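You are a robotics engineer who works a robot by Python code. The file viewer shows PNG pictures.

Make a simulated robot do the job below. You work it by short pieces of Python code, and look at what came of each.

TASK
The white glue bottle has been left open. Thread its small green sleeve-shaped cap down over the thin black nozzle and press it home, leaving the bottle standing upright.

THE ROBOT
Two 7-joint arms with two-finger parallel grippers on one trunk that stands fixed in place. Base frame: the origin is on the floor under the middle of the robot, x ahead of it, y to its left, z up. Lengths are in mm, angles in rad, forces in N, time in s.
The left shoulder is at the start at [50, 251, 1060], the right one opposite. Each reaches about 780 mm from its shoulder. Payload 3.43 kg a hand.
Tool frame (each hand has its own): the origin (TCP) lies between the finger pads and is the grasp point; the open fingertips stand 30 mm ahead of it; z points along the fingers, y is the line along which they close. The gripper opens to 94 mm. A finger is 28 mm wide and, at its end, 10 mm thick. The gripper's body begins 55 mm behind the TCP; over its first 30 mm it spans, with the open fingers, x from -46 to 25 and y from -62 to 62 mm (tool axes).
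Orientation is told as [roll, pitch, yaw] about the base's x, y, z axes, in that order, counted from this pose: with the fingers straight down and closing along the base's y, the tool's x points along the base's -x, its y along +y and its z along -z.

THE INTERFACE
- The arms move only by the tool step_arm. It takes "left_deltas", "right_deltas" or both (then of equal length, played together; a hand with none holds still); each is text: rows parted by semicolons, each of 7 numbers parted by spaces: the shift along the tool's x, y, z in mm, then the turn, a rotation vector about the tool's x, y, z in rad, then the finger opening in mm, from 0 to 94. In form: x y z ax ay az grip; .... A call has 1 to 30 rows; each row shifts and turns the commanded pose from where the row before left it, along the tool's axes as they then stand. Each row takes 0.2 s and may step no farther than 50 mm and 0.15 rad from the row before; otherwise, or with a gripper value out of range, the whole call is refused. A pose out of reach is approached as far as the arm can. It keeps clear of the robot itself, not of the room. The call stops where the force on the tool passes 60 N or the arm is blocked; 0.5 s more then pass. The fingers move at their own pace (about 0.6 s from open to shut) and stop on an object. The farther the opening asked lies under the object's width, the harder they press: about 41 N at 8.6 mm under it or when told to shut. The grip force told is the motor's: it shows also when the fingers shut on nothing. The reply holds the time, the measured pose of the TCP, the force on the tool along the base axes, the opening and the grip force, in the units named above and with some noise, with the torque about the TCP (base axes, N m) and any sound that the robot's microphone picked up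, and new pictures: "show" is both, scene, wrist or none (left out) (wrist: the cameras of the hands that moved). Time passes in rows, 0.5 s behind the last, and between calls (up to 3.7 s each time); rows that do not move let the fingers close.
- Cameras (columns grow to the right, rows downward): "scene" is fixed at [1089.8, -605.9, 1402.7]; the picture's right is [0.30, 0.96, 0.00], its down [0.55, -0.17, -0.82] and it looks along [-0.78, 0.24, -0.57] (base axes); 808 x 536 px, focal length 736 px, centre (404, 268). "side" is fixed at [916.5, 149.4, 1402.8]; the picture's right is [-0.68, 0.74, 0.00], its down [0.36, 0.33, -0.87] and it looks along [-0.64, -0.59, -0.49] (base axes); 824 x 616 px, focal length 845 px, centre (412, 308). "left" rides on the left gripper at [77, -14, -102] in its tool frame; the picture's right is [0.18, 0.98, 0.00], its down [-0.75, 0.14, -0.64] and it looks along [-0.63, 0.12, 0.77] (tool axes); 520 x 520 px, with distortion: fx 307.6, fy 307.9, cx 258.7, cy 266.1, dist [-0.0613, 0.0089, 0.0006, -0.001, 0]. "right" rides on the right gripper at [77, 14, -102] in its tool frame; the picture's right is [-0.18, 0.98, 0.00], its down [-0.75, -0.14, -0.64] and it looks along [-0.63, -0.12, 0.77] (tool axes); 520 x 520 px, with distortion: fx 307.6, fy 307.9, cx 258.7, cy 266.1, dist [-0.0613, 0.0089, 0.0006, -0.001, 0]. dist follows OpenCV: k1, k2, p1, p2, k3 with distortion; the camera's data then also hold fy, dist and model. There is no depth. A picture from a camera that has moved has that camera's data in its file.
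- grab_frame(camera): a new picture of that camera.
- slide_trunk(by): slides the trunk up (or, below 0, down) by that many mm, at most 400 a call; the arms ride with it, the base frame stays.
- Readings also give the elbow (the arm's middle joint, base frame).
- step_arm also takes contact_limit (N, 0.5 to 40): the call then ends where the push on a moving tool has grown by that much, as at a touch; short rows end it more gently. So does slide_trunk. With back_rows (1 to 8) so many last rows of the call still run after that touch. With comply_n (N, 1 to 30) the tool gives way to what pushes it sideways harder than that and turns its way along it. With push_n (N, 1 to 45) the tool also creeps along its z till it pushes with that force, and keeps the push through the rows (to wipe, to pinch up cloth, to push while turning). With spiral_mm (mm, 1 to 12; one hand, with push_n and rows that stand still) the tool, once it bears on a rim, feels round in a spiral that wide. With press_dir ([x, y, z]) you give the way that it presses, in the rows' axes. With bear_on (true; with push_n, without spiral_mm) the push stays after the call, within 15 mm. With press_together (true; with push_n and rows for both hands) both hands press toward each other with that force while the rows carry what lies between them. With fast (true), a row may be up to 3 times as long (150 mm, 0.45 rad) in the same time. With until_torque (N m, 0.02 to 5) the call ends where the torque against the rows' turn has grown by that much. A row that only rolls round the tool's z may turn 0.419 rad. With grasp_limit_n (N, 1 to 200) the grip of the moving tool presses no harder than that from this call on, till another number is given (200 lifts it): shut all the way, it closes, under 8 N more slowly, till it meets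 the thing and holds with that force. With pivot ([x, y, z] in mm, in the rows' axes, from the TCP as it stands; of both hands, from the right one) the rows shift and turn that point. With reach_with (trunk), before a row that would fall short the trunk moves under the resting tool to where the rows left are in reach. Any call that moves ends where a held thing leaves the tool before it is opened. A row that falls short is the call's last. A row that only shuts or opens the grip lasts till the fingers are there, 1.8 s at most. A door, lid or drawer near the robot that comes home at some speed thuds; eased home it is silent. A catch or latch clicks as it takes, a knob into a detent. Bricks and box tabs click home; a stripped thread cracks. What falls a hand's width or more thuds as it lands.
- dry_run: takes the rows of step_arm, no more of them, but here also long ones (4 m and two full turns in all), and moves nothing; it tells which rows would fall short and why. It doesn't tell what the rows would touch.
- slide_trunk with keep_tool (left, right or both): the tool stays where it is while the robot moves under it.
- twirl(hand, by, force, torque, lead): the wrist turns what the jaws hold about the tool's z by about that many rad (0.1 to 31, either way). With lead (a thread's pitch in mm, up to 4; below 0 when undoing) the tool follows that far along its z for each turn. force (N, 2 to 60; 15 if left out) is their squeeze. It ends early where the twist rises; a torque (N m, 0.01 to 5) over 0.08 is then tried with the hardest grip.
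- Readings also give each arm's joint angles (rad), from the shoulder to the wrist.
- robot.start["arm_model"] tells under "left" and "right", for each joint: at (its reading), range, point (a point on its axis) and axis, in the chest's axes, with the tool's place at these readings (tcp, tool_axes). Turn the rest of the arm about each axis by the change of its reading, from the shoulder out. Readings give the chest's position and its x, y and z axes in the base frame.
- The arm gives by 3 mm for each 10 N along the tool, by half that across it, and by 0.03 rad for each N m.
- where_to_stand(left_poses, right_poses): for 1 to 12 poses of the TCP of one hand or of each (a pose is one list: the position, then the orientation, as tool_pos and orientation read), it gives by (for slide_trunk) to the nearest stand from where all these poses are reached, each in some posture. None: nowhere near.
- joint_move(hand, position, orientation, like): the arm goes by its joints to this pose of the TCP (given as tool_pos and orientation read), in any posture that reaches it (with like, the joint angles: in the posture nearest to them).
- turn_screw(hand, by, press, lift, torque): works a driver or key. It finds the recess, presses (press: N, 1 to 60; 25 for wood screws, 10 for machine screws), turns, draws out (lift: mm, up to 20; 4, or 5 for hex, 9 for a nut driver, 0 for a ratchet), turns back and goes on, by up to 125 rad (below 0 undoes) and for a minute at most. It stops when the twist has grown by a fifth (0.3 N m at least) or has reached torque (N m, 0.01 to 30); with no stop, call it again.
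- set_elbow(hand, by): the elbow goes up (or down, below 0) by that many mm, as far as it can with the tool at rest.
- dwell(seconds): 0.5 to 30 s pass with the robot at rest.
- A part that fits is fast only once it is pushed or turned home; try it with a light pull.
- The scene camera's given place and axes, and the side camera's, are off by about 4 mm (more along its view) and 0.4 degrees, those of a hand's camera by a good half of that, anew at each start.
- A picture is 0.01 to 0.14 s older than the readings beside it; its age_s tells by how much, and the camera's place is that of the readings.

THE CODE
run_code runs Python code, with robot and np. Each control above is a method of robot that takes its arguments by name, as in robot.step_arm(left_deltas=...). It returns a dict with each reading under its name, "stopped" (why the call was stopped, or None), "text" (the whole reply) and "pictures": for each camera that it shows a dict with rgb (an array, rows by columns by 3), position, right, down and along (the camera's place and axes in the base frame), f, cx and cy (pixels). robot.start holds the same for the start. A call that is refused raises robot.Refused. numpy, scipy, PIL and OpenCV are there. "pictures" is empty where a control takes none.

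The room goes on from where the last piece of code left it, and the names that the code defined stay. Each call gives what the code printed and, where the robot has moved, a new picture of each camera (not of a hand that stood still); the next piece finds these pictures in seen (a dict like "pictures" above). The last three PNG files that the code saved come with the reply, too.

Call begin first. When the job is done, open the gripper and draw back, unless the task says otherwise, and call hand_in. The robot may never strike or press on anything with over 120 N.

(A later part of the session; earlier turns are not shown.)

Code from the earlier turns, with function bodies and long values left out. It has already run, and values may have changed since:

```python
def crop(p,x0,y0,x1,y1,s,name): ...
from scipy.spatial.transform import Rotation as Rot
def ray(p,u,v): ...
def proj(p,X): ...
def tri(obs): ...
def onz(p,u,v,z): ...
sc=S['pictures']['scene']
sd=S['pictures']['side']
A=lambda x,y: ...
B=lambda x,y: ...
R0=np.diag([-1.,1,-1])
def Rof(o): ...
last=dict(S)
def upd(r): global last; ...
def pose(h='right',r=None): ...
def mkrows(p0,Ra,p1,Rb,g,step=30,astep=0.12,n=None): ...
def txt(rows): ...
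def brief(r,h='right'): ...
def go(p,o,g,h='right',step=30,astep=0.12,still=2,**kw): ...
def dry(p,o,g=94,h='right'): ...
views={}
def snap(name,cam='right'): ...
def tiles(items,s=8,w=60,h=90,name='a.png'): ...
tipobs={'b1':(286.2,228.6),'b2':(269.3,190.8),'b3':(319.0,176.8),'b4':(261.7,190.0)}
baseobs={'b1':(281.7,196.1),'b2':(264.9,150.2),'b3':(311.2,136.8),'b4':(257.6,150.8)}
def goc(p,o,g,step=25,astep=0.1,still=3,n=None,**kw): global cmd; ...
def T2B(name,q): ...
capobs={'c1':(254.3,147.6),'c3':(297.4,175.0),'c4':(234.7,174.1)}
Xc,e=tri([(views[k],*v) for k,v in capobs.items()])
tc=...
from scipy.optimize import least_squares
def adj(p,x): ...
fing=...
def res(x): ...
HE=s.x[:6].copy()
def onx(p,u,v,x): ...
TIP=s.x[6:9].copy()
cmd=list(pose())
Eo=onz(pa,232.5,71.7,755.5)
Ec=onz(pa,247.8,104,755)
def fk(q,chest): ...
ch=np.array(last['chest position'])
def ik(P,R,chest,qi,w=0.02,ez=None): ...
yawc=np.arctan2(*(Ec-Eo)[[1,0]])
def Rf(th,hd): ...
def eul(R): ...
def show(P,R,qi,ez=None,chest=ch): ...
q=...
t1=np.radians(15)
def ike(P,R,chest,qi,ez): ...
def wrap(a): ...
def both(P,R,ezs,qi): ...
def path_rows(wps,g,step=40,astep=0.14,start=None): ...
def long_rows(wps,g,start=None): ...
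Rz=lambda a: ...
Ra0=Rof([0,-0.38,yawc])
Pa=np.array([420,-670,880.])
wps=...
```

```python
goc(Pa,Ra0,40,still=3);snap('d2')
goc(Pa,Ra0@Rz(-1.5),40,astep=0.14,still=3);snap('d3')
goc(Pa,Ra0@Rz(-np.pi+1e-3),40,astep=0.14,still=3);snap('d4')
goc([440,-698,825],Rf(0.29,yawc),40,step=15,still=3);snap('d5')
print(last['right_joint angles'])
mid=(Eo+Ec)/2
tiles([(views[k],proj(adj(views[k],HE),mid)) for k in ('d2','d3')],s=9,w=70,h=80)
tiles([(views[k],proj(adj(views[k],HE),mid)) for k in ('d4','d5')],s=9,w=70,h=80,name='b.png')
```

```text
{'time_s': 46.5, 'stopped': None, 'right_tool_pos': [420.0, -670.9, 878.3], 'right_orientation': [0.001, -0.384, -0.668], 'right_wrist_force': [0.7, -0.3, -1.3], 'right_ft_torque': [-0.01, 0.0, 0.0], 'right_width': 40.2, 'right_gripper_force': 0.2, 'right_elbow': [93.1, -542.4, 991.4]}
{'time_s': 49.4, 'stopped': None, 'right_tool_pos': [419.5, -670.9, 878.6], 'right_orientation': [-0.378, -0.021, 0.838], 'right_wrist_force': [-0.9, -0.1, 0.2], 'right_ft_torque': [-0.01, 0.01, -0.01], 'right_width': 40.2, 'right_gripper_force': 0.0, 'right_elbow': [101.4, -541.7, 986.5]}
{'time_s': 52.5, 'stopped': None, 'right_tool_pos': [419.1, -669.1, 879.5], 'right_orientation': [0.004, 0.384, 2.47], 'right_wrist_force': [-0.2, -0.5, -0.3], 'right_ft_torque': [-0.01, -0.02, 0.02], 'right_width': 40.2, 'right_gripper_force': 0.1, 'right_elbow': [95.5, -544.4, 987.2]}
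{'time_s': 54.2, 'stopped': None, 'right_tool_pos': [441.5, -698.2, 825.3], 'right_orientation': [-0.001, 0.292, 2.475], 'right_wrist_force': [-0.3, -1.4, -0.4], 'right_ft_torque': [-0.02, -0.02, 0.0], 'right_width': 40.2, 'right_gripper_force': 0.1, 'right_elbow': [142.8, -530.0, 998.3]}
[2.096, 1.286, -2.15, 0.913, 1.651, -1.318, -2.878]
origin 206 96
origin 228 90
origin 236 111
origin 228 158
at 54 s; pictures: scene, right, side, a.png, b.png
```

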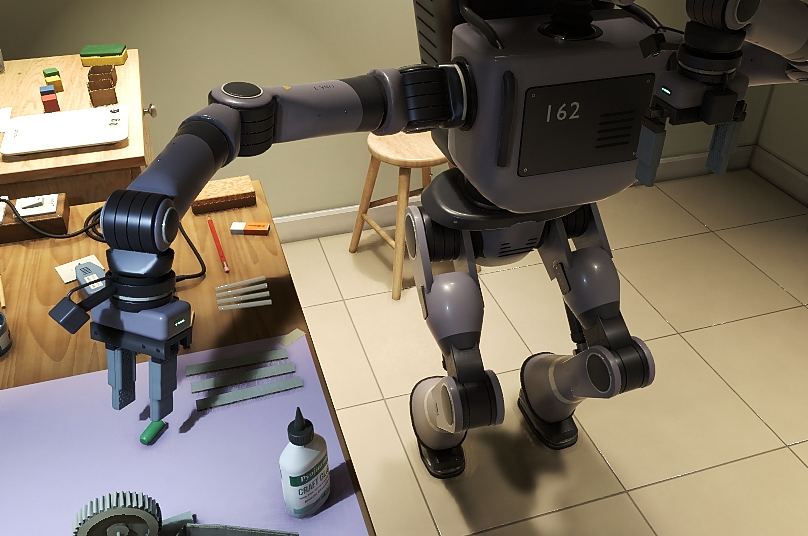

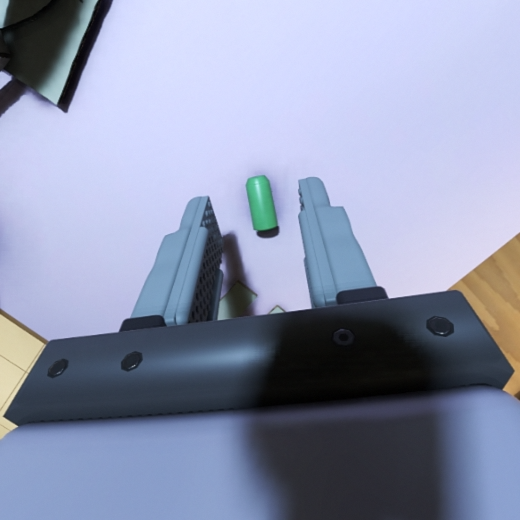

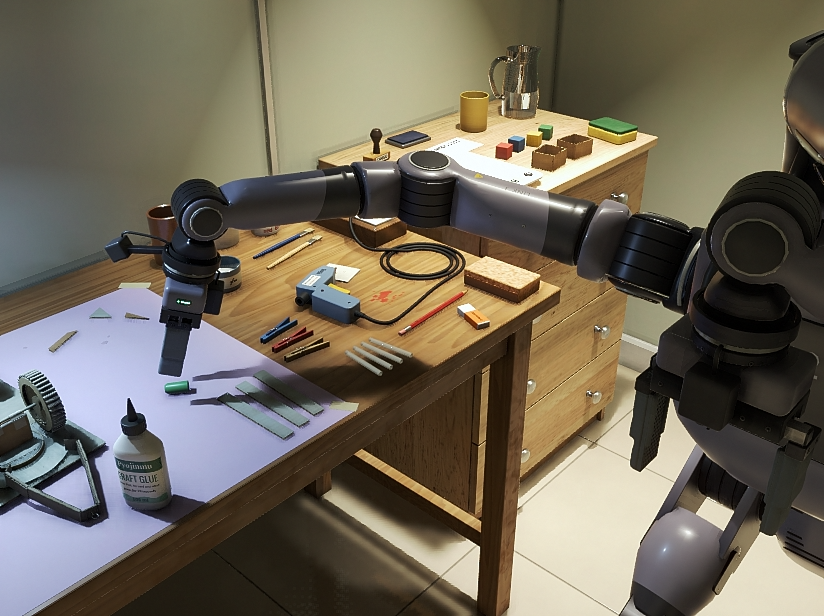

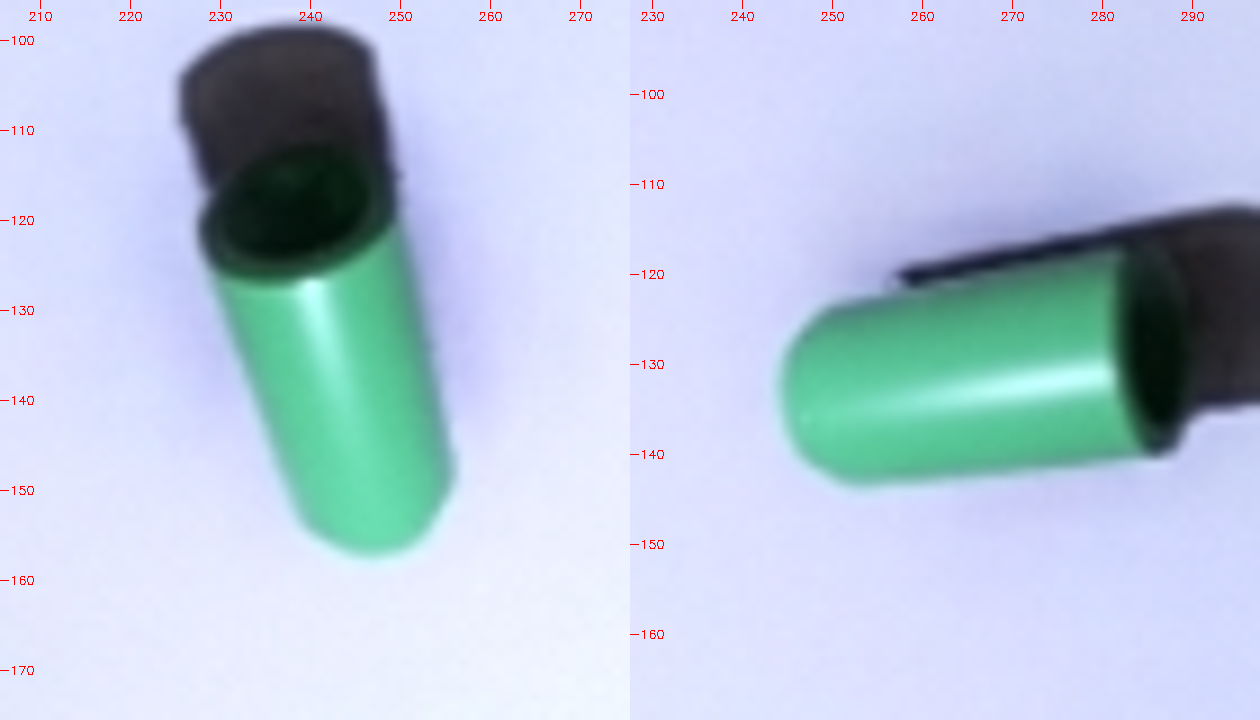

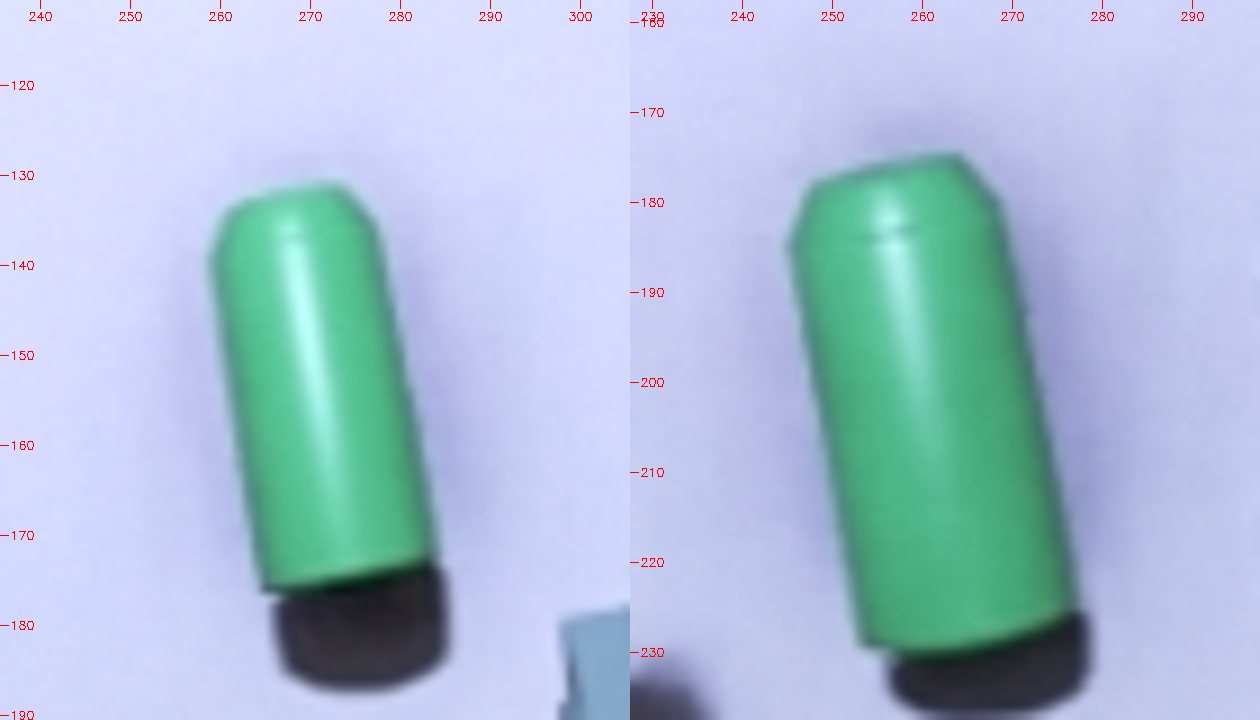

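```python
openobs={'d1':(232.5,71.7),'d2':(238.6,119.0),'d3':(285.3,128.3),'d4':(274.3,174.3),'d5':(265.4,227.5)}
closobs={'d3':(248.2,133.4),'d4':(267.0,132.5),'d5':(256.0,176.6)}
groups=[tipobs,capobs,openobs,closobs,baseobs]
def BA(groups,X0):
    def res(x):
        out=list(x[:3]/1.6)+list(x[3:6]/0.0045)
        for i,obs in enumerate(groups):
            for k,v in obs.items(): out+=list((proj(adj(views[k],x),x[9+3*i:12+3*i])-v)/1.5)
        t=adj(tc,x)
        for q,v in fing: out+=list((proj(t,[q[0]*x[6],q[1]+np.sign(q[1])*x[7],x[8]])-v)/0.7)
        out+=[(x[6]-14)/0.7,x[7]/1.5,(x[8]-30)/1.0]
        return np.array(out)
    s=least_squares(res,np.r_[np.zeros(6),14,0,30,np.ravel(X0)])
    print(s.x[:9]);print(s.x[9:].reshape(-1,3));print(np.round(s.fun,1))
    return s.x
x=BA(groups,[TIP,Xc,Eo,Ec,TIP-[0,0,27]])
HE=x[:6];tc2=adj(tc,HE);XX=x[9:].reshape(-1,3);TIP=XX[0];Eo=XX[2];Ec=XX[3];NB=XX[4]
print(np.linalg.norm(Ec-Eo),np.arctan2(*(Ec-Eo)[[1,0]]))
pa=adj(views['d5'],HE);a=onz(pa,265.4,227.5,Eo[2]);b=onz(pa,256,176.6,Eo[2]-.6);print(a,b,np.linalg.norm(b-a),np.arctan2(*(b-a)[[1,0]]))
```

```text
[ 0.5223  0.4679  1.8303 -0.0033 -0.0001 -0.0028 13.8856  1.0535 29.3302]
[[ 586.5659 -547.7589  889.8451]
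 [ 430.2274 -701.4582  779.4382]
 [ 433.517  -692.702   759.0117]
 [ 458.0787 -710.993   753.6931]
 [ 586.4808 -547.5757  862.8295]]
[ 0.3  0.3  1.1 -0.7 -0.  -0.6  0.8 -0.2 -1.4  0.5  0.4 -0.9  0.8  0.4
 -1.2  0.3  0.3  1.9 -0.2 -0.6  1.2 -0.1 -0.5 -0.7 -0.1 -0.5 -0.1 -0.8
 -0.8 -0.1 -0.6  1.6 -0.   0.1  0.8 -0.4  0.2  0.6 -0.2  0.3  0.7 -0.5
  0.7 -0.5 -1.4  0.5  0.5 -0.5  0.8  0.3 -0.2 -0.4  0.7  0.2 -0.   1.3
  0.  -0.5  0.3  0.2  0.1  0.5 -1.  -1.4 -0.2  0.7 -0.7]
31.082531218359527 -0.6400979023702627
[ 433.773  -691.9313  759.0117] [ 458.4278 -710.9486  758.4117] 31.14286059652194 -0.6570220385985831
at 54 s; pictures: none, as the robot has not moved
```

```python
hd=-0.657;hv=np.array([np.cos(hd),np.sin(hd),0])
corner=np.array([433.7,-692.3,751.5])+8*hv
for th in (9,10,11,12,13,14,15):
    R=Rf(np.radians(th),hd);P=corner-R@np.array([-14,0,30.])
    print(th,P,robot.dry_run(right_deltas=txt(long_rows([(P+[0,0,12],R),(P-[0,0,3],R)],40)))['text'][:150])
```

```text
9 [ 447.2677 -702.7649  783.3207] right hand would fall short: row 2 (row 2: joint 7 at its end (1 is at the shoulder); short by 5.0 mm and 0.017 rad; another posture of the arm reache
10 [ 446.8268 -702.4248  783.4753] every row is in reach
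11 [ 446.3839 -702.0832  783.6201] every row is in reach
12 [ 445.9391 -701.7401  783.7552] every row is in reach
13 [ 445.4924 -701.3956  783.8804] every row is in reach
14 [ 445.0441 -701.0498  783.9958] every row is in reach
15 [ 444.5943 -700.7029  784.1012] every row is in reach
at 54 s; pictures: scene, side
```

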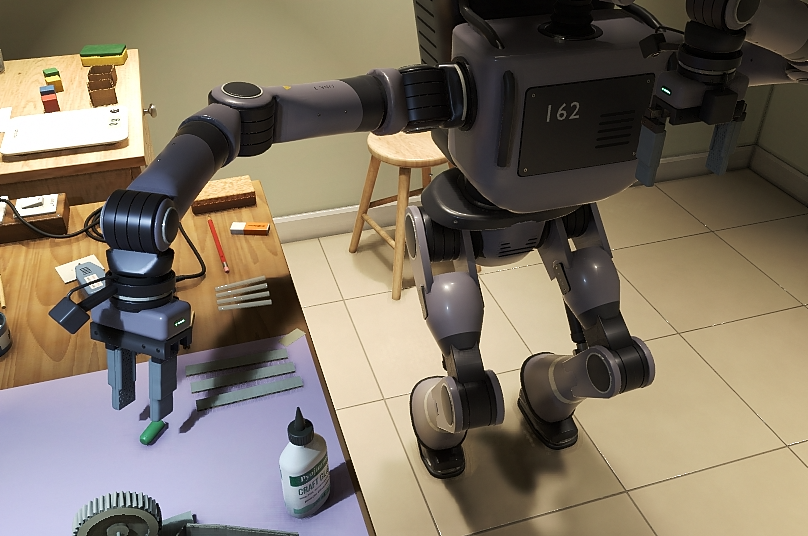

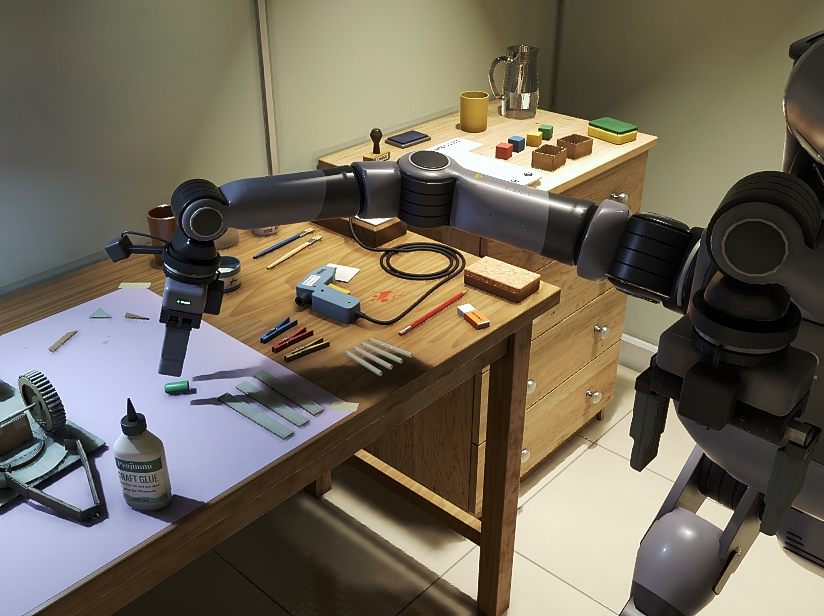

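```python
t1=np.radians(12);R1=Rf(t1,hd);P1=corner-R1@np.array([-14,0,30.])
goc(P1+[0,0,20],R1,36,step=8,astep=0.04,still=2)
goc(P1+[0,0,8],R1,36,step=5,still=4,contact_limit=5)
print(last['right_joint angles'],last['chest position'],cmd[0])
p=snap('d6')
tiles([(p,(255,225))],s=8,w=130,h=120)
```

```text
{'time_s': 55.4, 'stopped': None, 'right_tool_pos': [445.1, -703.9, 803.2], 'right_orientation': [0.0, 0.213, 2.478], 'right_wrist_force': [-0.1, -0.4, 0.9], 'right_ft_torque': [0.01, 0.0, -0.01], 'right_width': 36.0, 'right_gripper_force': 0.0, 'right_elbow': [171.7, -519.7, 989.8]}
{'time_s': 57.0, 'stopped': None, 'right_tool_pos': [445.0, -702.1, 790.3], 'right_orientation': [0.002, 0.213, 2.479], 'right_wrist_force': [0.3, 0.7, -1.0], 'right_ft_torque': [-0.03, 0.04, 0.0], 'right_width': 36.0, 'right_gripper_force': 0.1, 'right_elbow': [170.8, -523.9, 986.2]}
[1.92, 1.194, -2.124, 0.73, 1.789, -1.306, -2.979] [0.4, -0.3, 954.4] [ 445.9391 -701.7401  791.7552]
origin 190 165
at 57 s; pictures: scene, right, side, a.png
```

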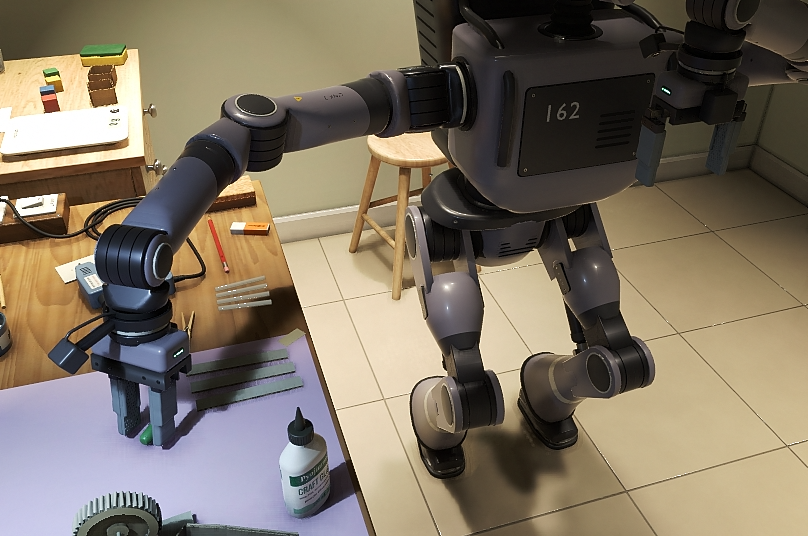

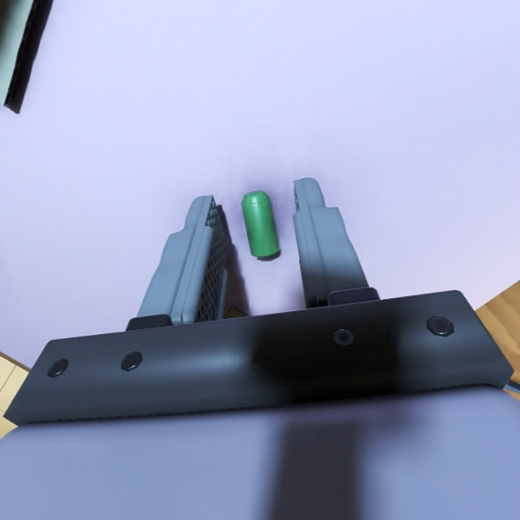

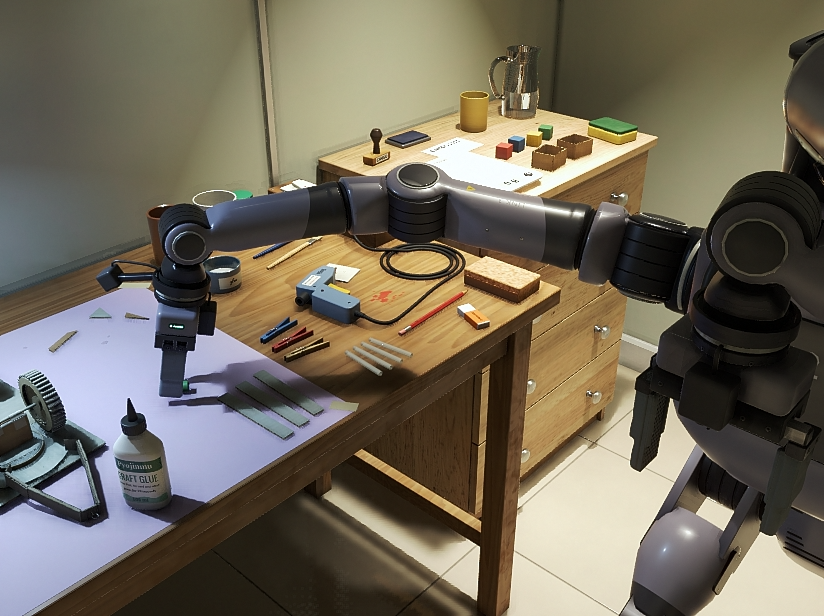

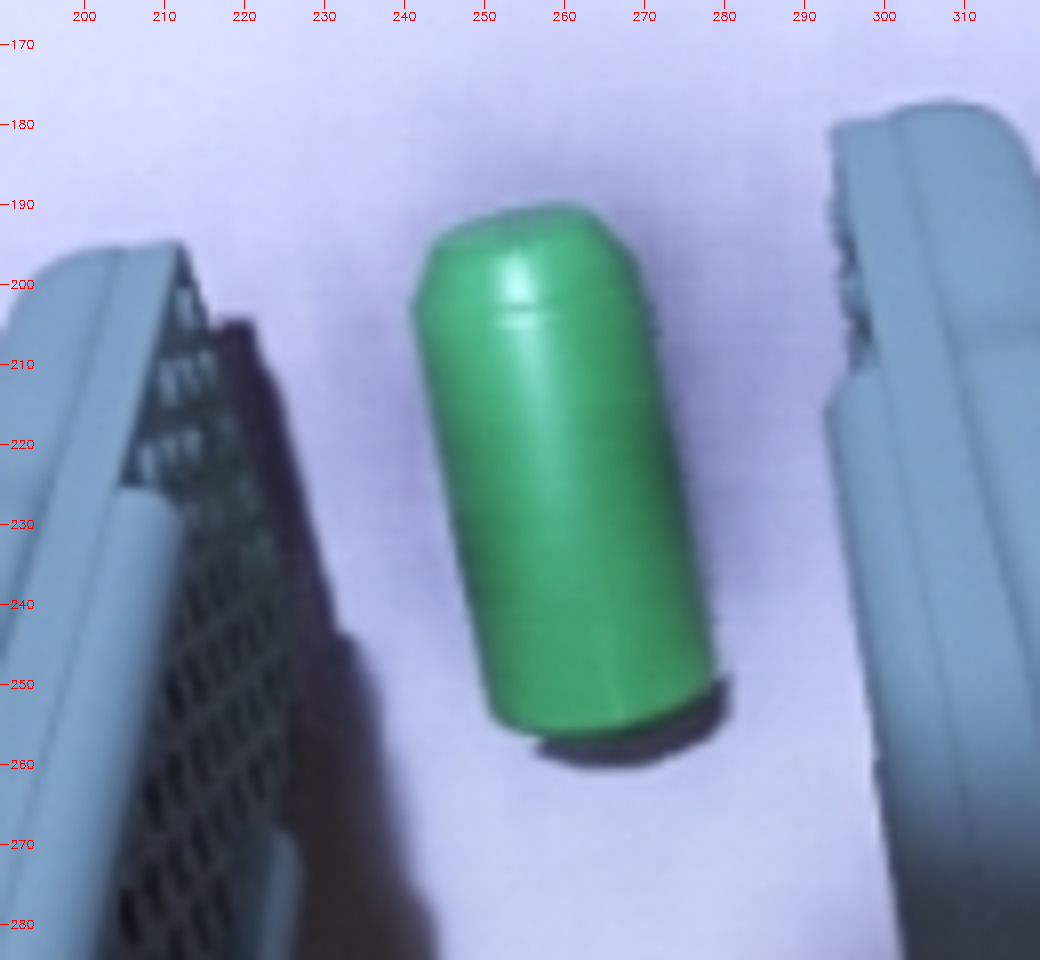

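```python
def ontool(uv,n,d):
    o,r_=ray(tc2,*uv);return o+r_*(d-o@n)/(r_@n)
p0,Ra=pose();n_=Ra.T@np.array([0,0,1.])
a=ontool((264.7,250.8),n_,758.5-p0[2]);b=ontool((253.2,193.2),n_,758-p0[2]);print(a,b,np.linalg.norm(a-b))
dy=(a[1]+b[1])/2
goc(cmd[0]+Ra@np.array([0,dy,0])+[0,0,-3],R1,30,still=3,contact_limit=3)
r=goc(cmd[0]+[0,0,-9],R1,30,n=18,still=2,contact_limit=2.5)
p=snap('d7');tiles([(p,(255,225))],s=8,w=130,h=120)
```

```text
[-21.8     -0.5323  27.8193] [ 8.23   -0.8584 34.8252] 30.83807323897997
{'time_s': 58.2, 'stopped': None, 'right_tool_pos': [447.1, -701.2, 788.2], 'right_orientation': [0.002, 0.213, 2.479], 'right_wrist_force': [-0.6, 1.4, 0.5], 'right_ft_torque': [0.02, -0.02, 0.01], 'right_width': 30.1, 'right_gripper_force': 0.0, 'right_elbow': [172.9, -523.7, 988.7]}
{'time_s': 61.4, 'stopped': "stopped in row 13 (right hand): the force on the tool changed by as much as was asked; the commanded pose now lies on the row's line, as far along as the tool got", 'right_tool_pos': [445.3, -703.0, 783.6], 'right_orientation': [0.002, 0.213, 2.479], 'right_wrist_force': [-0.6, 0.1, -0.3], 'right_ft_torque': [-0.02, 0.0, -0.03], 'right_width': 30.1, 'right_gripper_force': 0.0, 'right_elbow': [174.2, -521.4, 985.2]}
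time_s: 61.4
left_tool_pos: [402.9, -15.9, 988.4]
left_orientation: [0.001, 0.0, -0.001]
left_wrist_force: [0.2, -0.1, -0.2]
left_ft_torque: [-0.01, -0.01, -0.02]
left_width: 94.3
left_gripper_force: 0.1
left_joint angles: [1.957, 0.028, -1.306, 1.26, -1.265, 1.936, -1.799]
left_elbow: [326.8, 242.9, 1071.5]
right_tool_pos: [445.3, -703.0, 783.6]
right_orientation: [0.002, 0.213, 2.479]
right_wrist_force: [-0.6, 0.1, -0.3]
right_ft_torque: [-0.02, 0.0, -0.03]
right_width: 30.1
right_gripper_force: 0.0
right_joint angles: [1.89, 1.19, -2.115, 0.724, 1.799, -1.288, -2.981]
right_elbow: [174.2, -521.4, 985.2]
right joints allow a turn about the tool's z of: [5.934, 0.0]
trunk travel left (down, up): [-170.0, 261.0]
chest position: [0.4, -0.3, 954.4]
chest axes: [[1.0, 0.0, 0.0], [0.0, 1.0, 0.0], [0.0, 0.0, 1.0]]
stopped in row 13 (right hand): the force on the tool changed by as much as was asked; the commanded pose now lies on the row's line, as far along as the tool got
origin 190 165
at 61 s; pictures: scene, right, side, a.png
```

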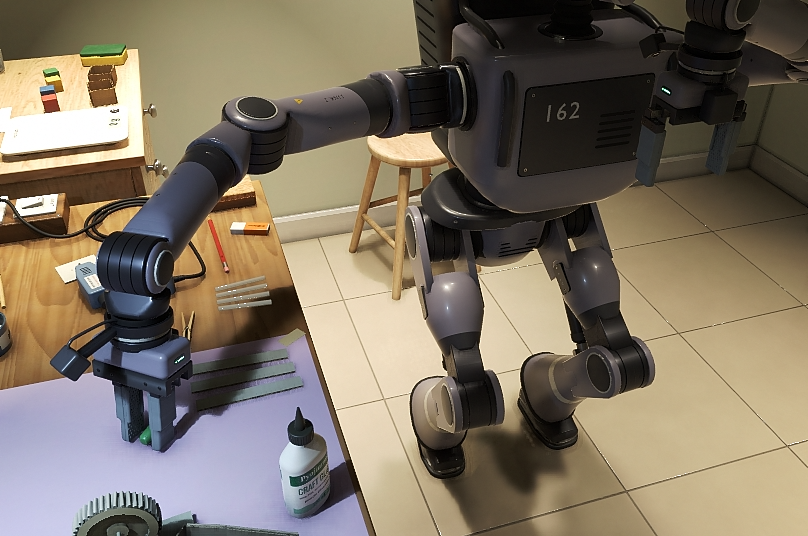

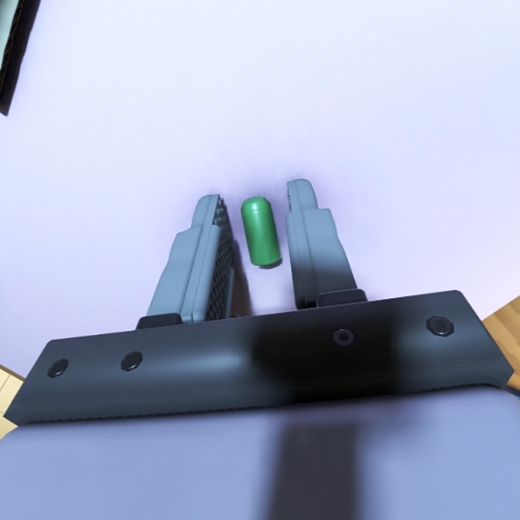

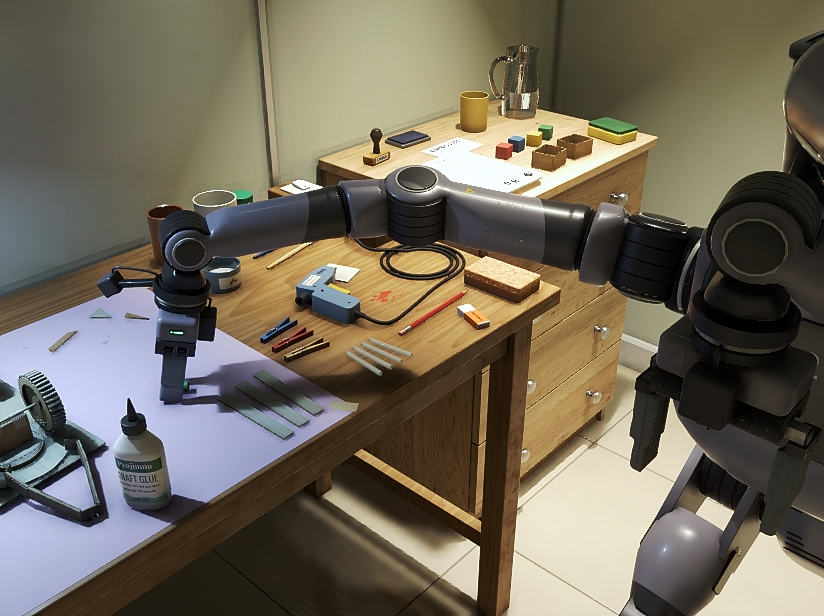

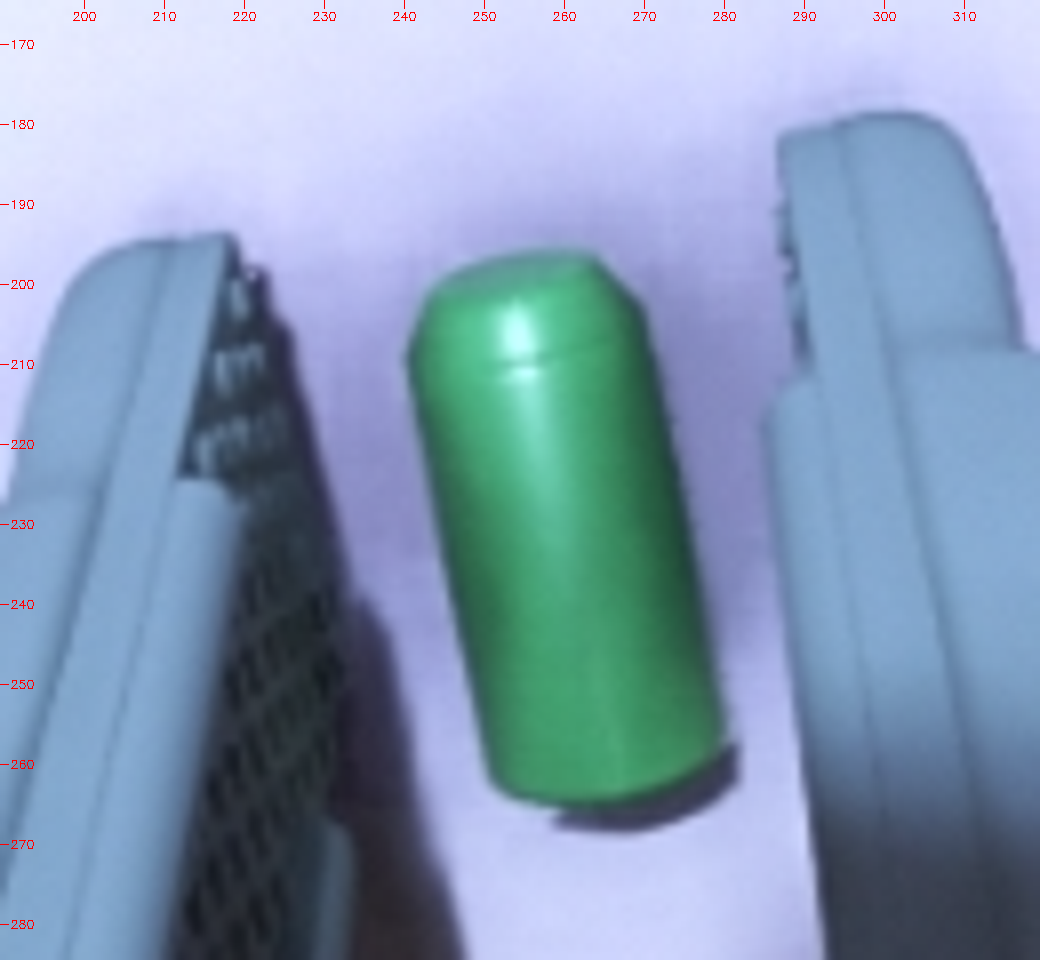

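```python
cmd=[P1+Ra@np.array([0,dy,0]),R1];cmd[0][2]=783.0
a=ontool((265.7,259.0),n_,758.5-783.0);b=ontool((253.3,199.2),n_,758-783.0);print(a,b,np.linalg.norm(a-b))
goc(cmd[0]+[0,0,0.4],R1,22,still=3)
goc(cmd[0],R1,0,still=8,grasp_limit_n=7);snap('d8')
goc(cmd[0],R1,0,still=6,grasp_limit_n=200);snap('d9')
tiles([(views['d8'],(258,225)),(views['d9'],(258,225))],s=8,w=80,h=120)
```

```text
[-21.4399  -0.0575  20.4294] [ 8.856  -0.5722 27.4923] 31.112554298517377
{'time_s': 62.5, 'stopped': None, 'right_tool_pos': [444.6, -702.8, 783.2], 'right_orientation': [0.002, 0.211, 2.479], 'right_wrist_force': [-0.3, 0.6, -0.6], 'right_ft_torque': [0.0, 0.02, 0.02], 'right_width': 21.9, 'right_gripper_force': 0.0, 'right_elbow': [169.3, -521.8, 984.2]}
{'time_s': 65.3, 'stopped': None, 'right_tool_pos': [444.6, -702.8, 783.2], 'right_orientation': [0.002, 0.211, 2.479], 'right_wrist_force': [0.0, 0.4, 0.7], 'right_ft_torque': [0.01, 0.0, 0.02], 'right_width': 15.8, 'right_gripper_force': 8.4, 'right_elbow': [169.3, -521.8, 984.2]}
{'time_s': 66.8, 'stopped': None, 'right_tool_pos': [444.6, -702.8, 783.2], 'right_orientation': [0.002, 0.211, 2.479], 'right_wrist_force': [-0.1, -0.5, 0.1], 'right_ft_torque': [0.02, -0.01, -0.03], 'right_width': 14.9, 'right_gripper_force': 40.9, 'right_elbow': [169.3, -521.8, 984.2]}
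origin 218 165
origin 218 165
at 67 s; pictures: scene, right, side, a.png
```

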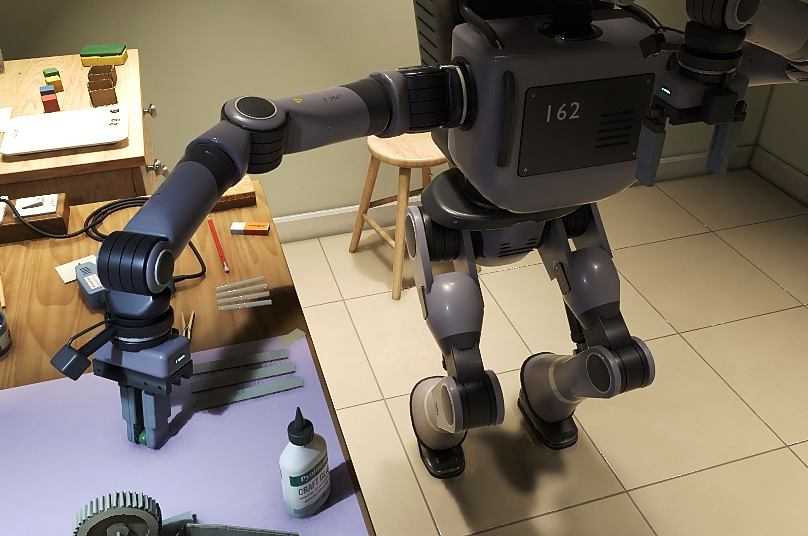

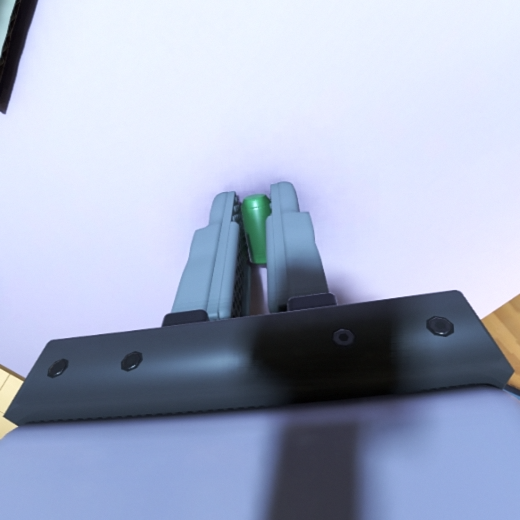

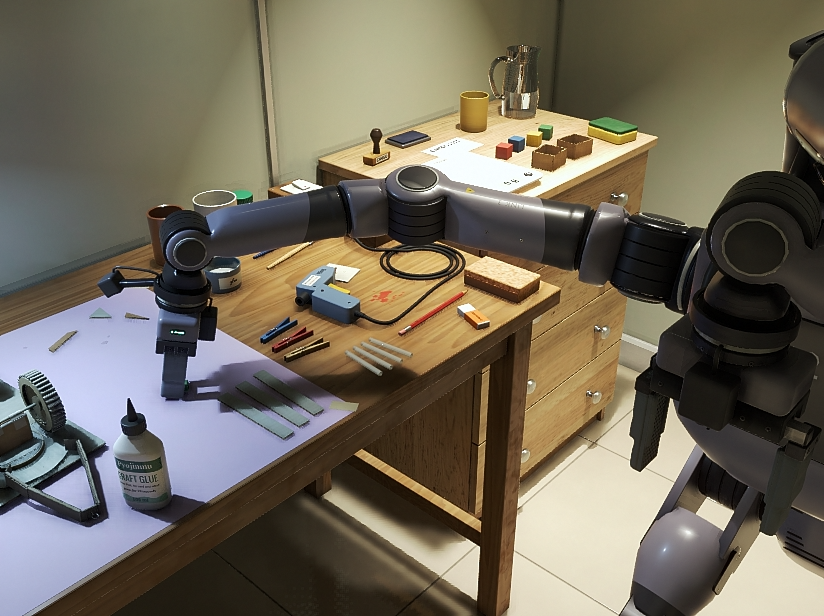

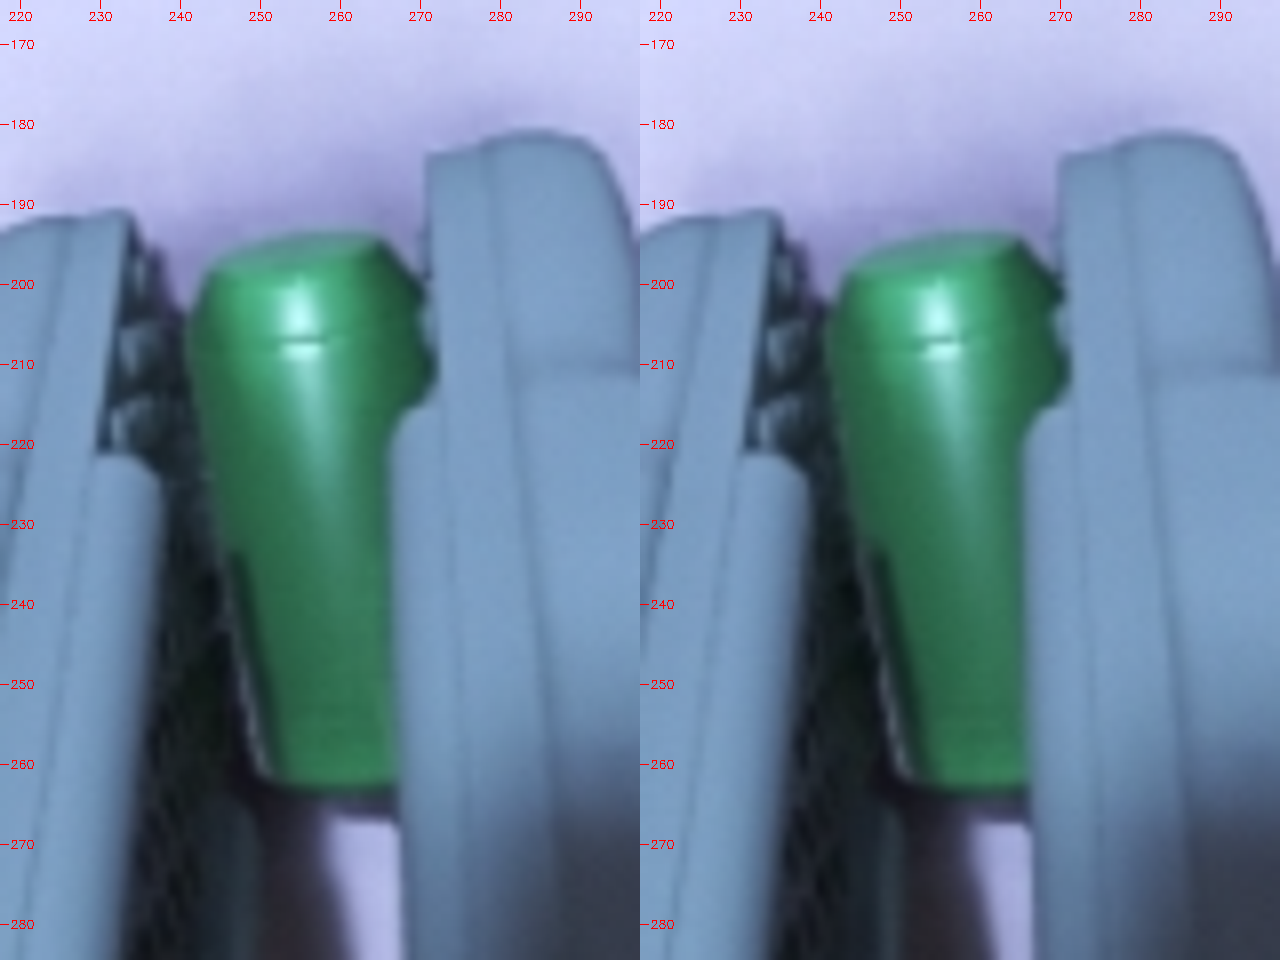

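```python
Rgrasp=pose()[1];Pgrasp=pose()[0]
goc(cmd[0]+[0,0,7],R1,0,step=2,still=2)
r=upd(robot.dwell(seconds=5));brief(r);snap('d10')
if last['right_width']>12:
    r=upd(robot.step_arm(right_deltas='-8 0 -3 0 0 0 0; 8 0 3 0 0 0 0; 0 8 -3 0 0 0 0; 0 -8 3 0 0 0 0; 0 0 -10 0 0 0 0; 0 0 10 0 0 0 0; 0 0 0 0 0 0 0; 0 0 0 0 0 0 0'));brief(r)
snap('d11')
tiles([(views[k],(258,225)) for k in ('d9','d10','d11')],s=8,w=54,h=110)
```

```text
{'time_s': 68.1, 'stopped': None, 'right_tool_pos': [446.9, -701.9, 789.9], 'right_orientation': [0.002, 0.213, 2.479], 'right_wrist_force': [-0.1, 0.2, 0.4], 'right_ft_torque': [0.0, 0.0, -0.01], 'right_width': 14.9, 'right_gripper_force': 41.1, 'right_elbow': [175.4, -522.0, 988.0]}
{'time_s': 73.1, 'stopped': None, 'right_tool_pos': [446.8, -702.0, 789.7], 'right_orientation': [0.002, 0.211, 2.479], 'right_wrist_force': [0.7, 0.9, -0.1], 'right_ft_torque': [0.03, 0.03, -0.03], 'right_width': 14.9, 'right_gripper_force': 41.1, 'right_elbow': [175.4, -522.0, 988.0]}
{'time_s': 74.8, 'stopped': None, 'right_tool_pos': [445.6, -701.5, 791.9], 'right_orientation': [0.002, 0.211, 2.479], 'right_wrist_force': [-0.3, 0.1, 0.7], 'right_ft_torque': [0.0, -0.01, -0.01], 'right_width': 14.9, 'right_gripper_force': 41.0, 'right_elbow': [173.8, -519.0, 987.0]}
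origin 231 170
origin 231 170
origin 231 170
at 75 s; pictures: scene, right, side, a.png
```

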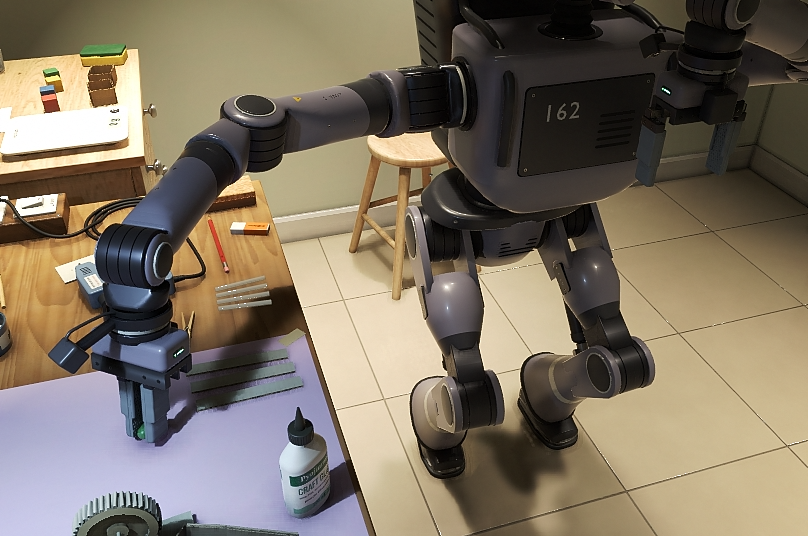

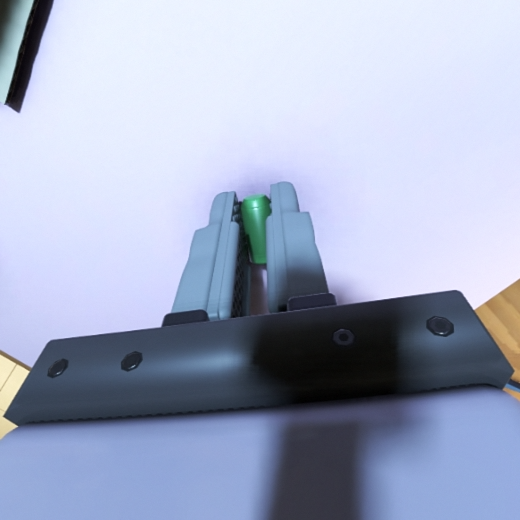

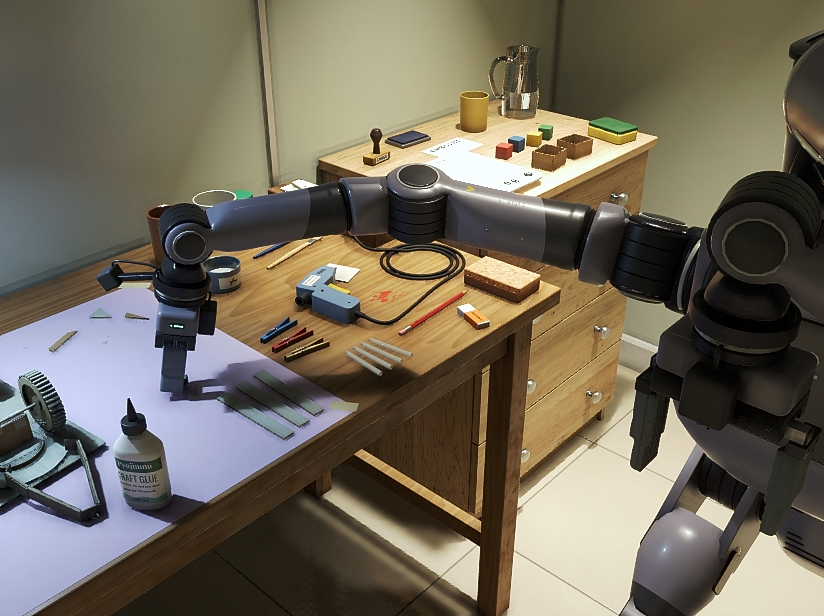

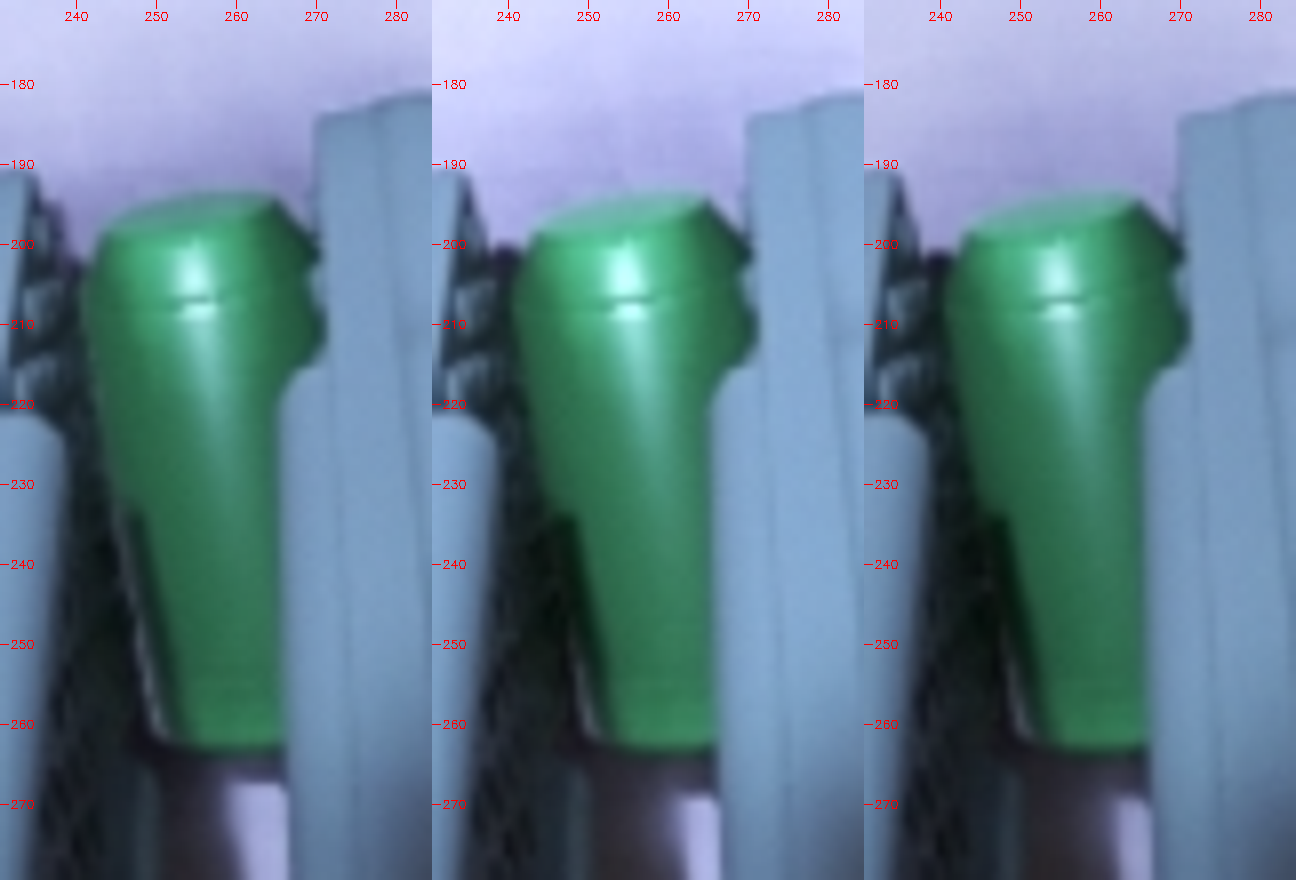

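```python
def seq(wps,step=12,astep=0.07):
    for P,R in wps:
        r=goc(P,R,0,step=step,astep=astep,still=1)
        if r['stopped'] or r['right_width']<12: print('STOP');return False
    print(last['right_joint angles'],last['chest position']);return True
seq([([442,-698,825],Rf(0.33,hd)),([445,-685,870],Rf(0.7,hd))])
```

```text
{'time_s': 75.8, 'stopped': None, 'right_tool_pos': [441.2, -699.4, 825.0], 'right_orientation': [0.001, 0.331, 2.479], 'right_wrist_force': [-0.3, -0.6, -0.9], 'right_ft_torque': [0.01, 0.03, 0.01], 'right_width': 14.9, 'right_gripper_force': 41.1, 'right_elbow': [135.6, -536.8, 987.5]}
{'time_s': 77.7, 'stopped': None, 'right_tool_pos': [446.8, -685.1, 870.6], 'right_orientation': [0.007, 0.702, 2.482], 'right_wrist_force': [0.0, 0.6, -0.1], 'right_ft_torque': [-0.04, -0.01, -0.03], 'right_width': 14.9, 'right_gripper_force': 40.8, 'right_elbow': [74.8, -549.9, 961.6]}
[2.183, 1.557, -1.99, 1.414, 1.189, -1.157, -2.585] [0.4, -0.3, 954.4]
at 78 s; pictures: scene, right, side
```

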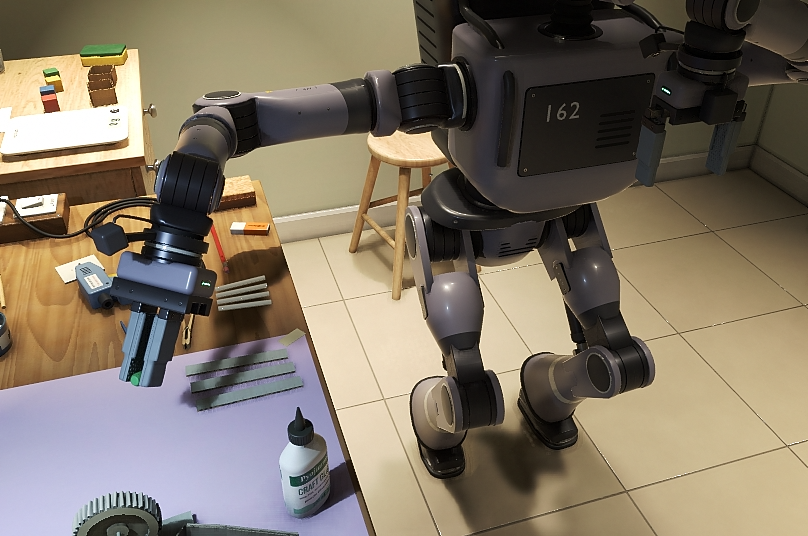

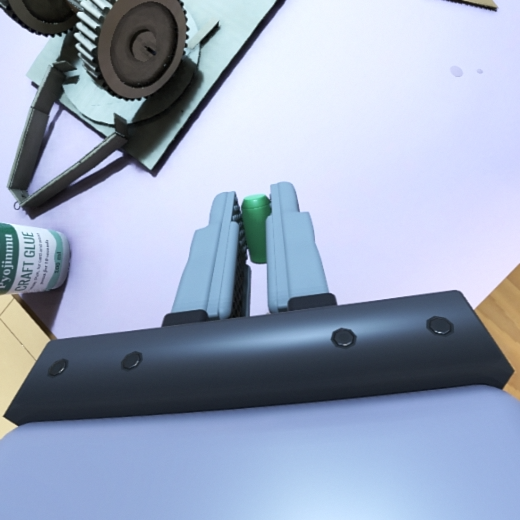

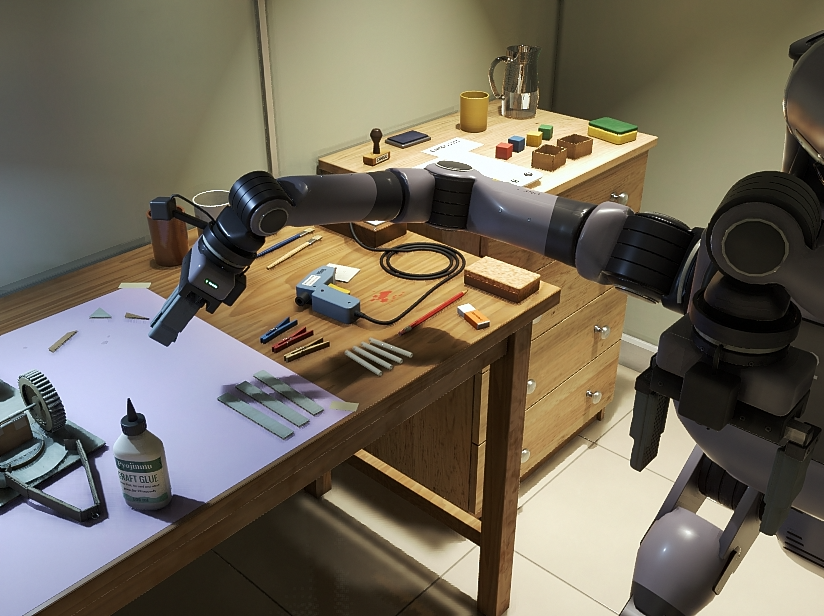

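```python
ok=seq([([460,-665,915],Rf(1.1,hd))])
if ok and last['right_elbow'][2]>880: ok=seq([([475,-650,935],Rf(1.45,-0.62))])
```

```text
{'time_s': 79.2, 'stopped': None, 'right_tool_pos': [459.4, -664.9, 914.3], 'right_orientation': [0.005, 1.097, 2.486], 'right_wrist_force': [-0.1, -0.2, -0.2], 'right_ft_torque': [0.0, 0.03, 0.02], 'right_width': 14.9, 'right_gripper_force': 40.7, 'right_elbow': [47.5, -548.0, 940.9]}
[2.164, 1.674, -1.957, 1.693, 0.771, -0.96, -2.278] [0.4, -0.3, 954.4]
{'time_s': 80.8, 'stopped': None, 'right_tool_pos': [475.0, -651.0, 935.4], 'right_orientation': [0.028, 1.452, 2.546], 'right_wrist_force': [-1.3, 1.3, 0.1], 'right_ft_torque': [0.0, 0.0, 0.01], 'right_width': 14.9, 'right_gripper_force': 41.1, 'right_elbow': [35.9, -547.0, 935.4]}
[2.126, 1.71, -2.051, 1.792, 0.213, -0.749, -1.831] [0.4, -0.3, 954.4]
at 81 s; pictures: scene, right, side
```

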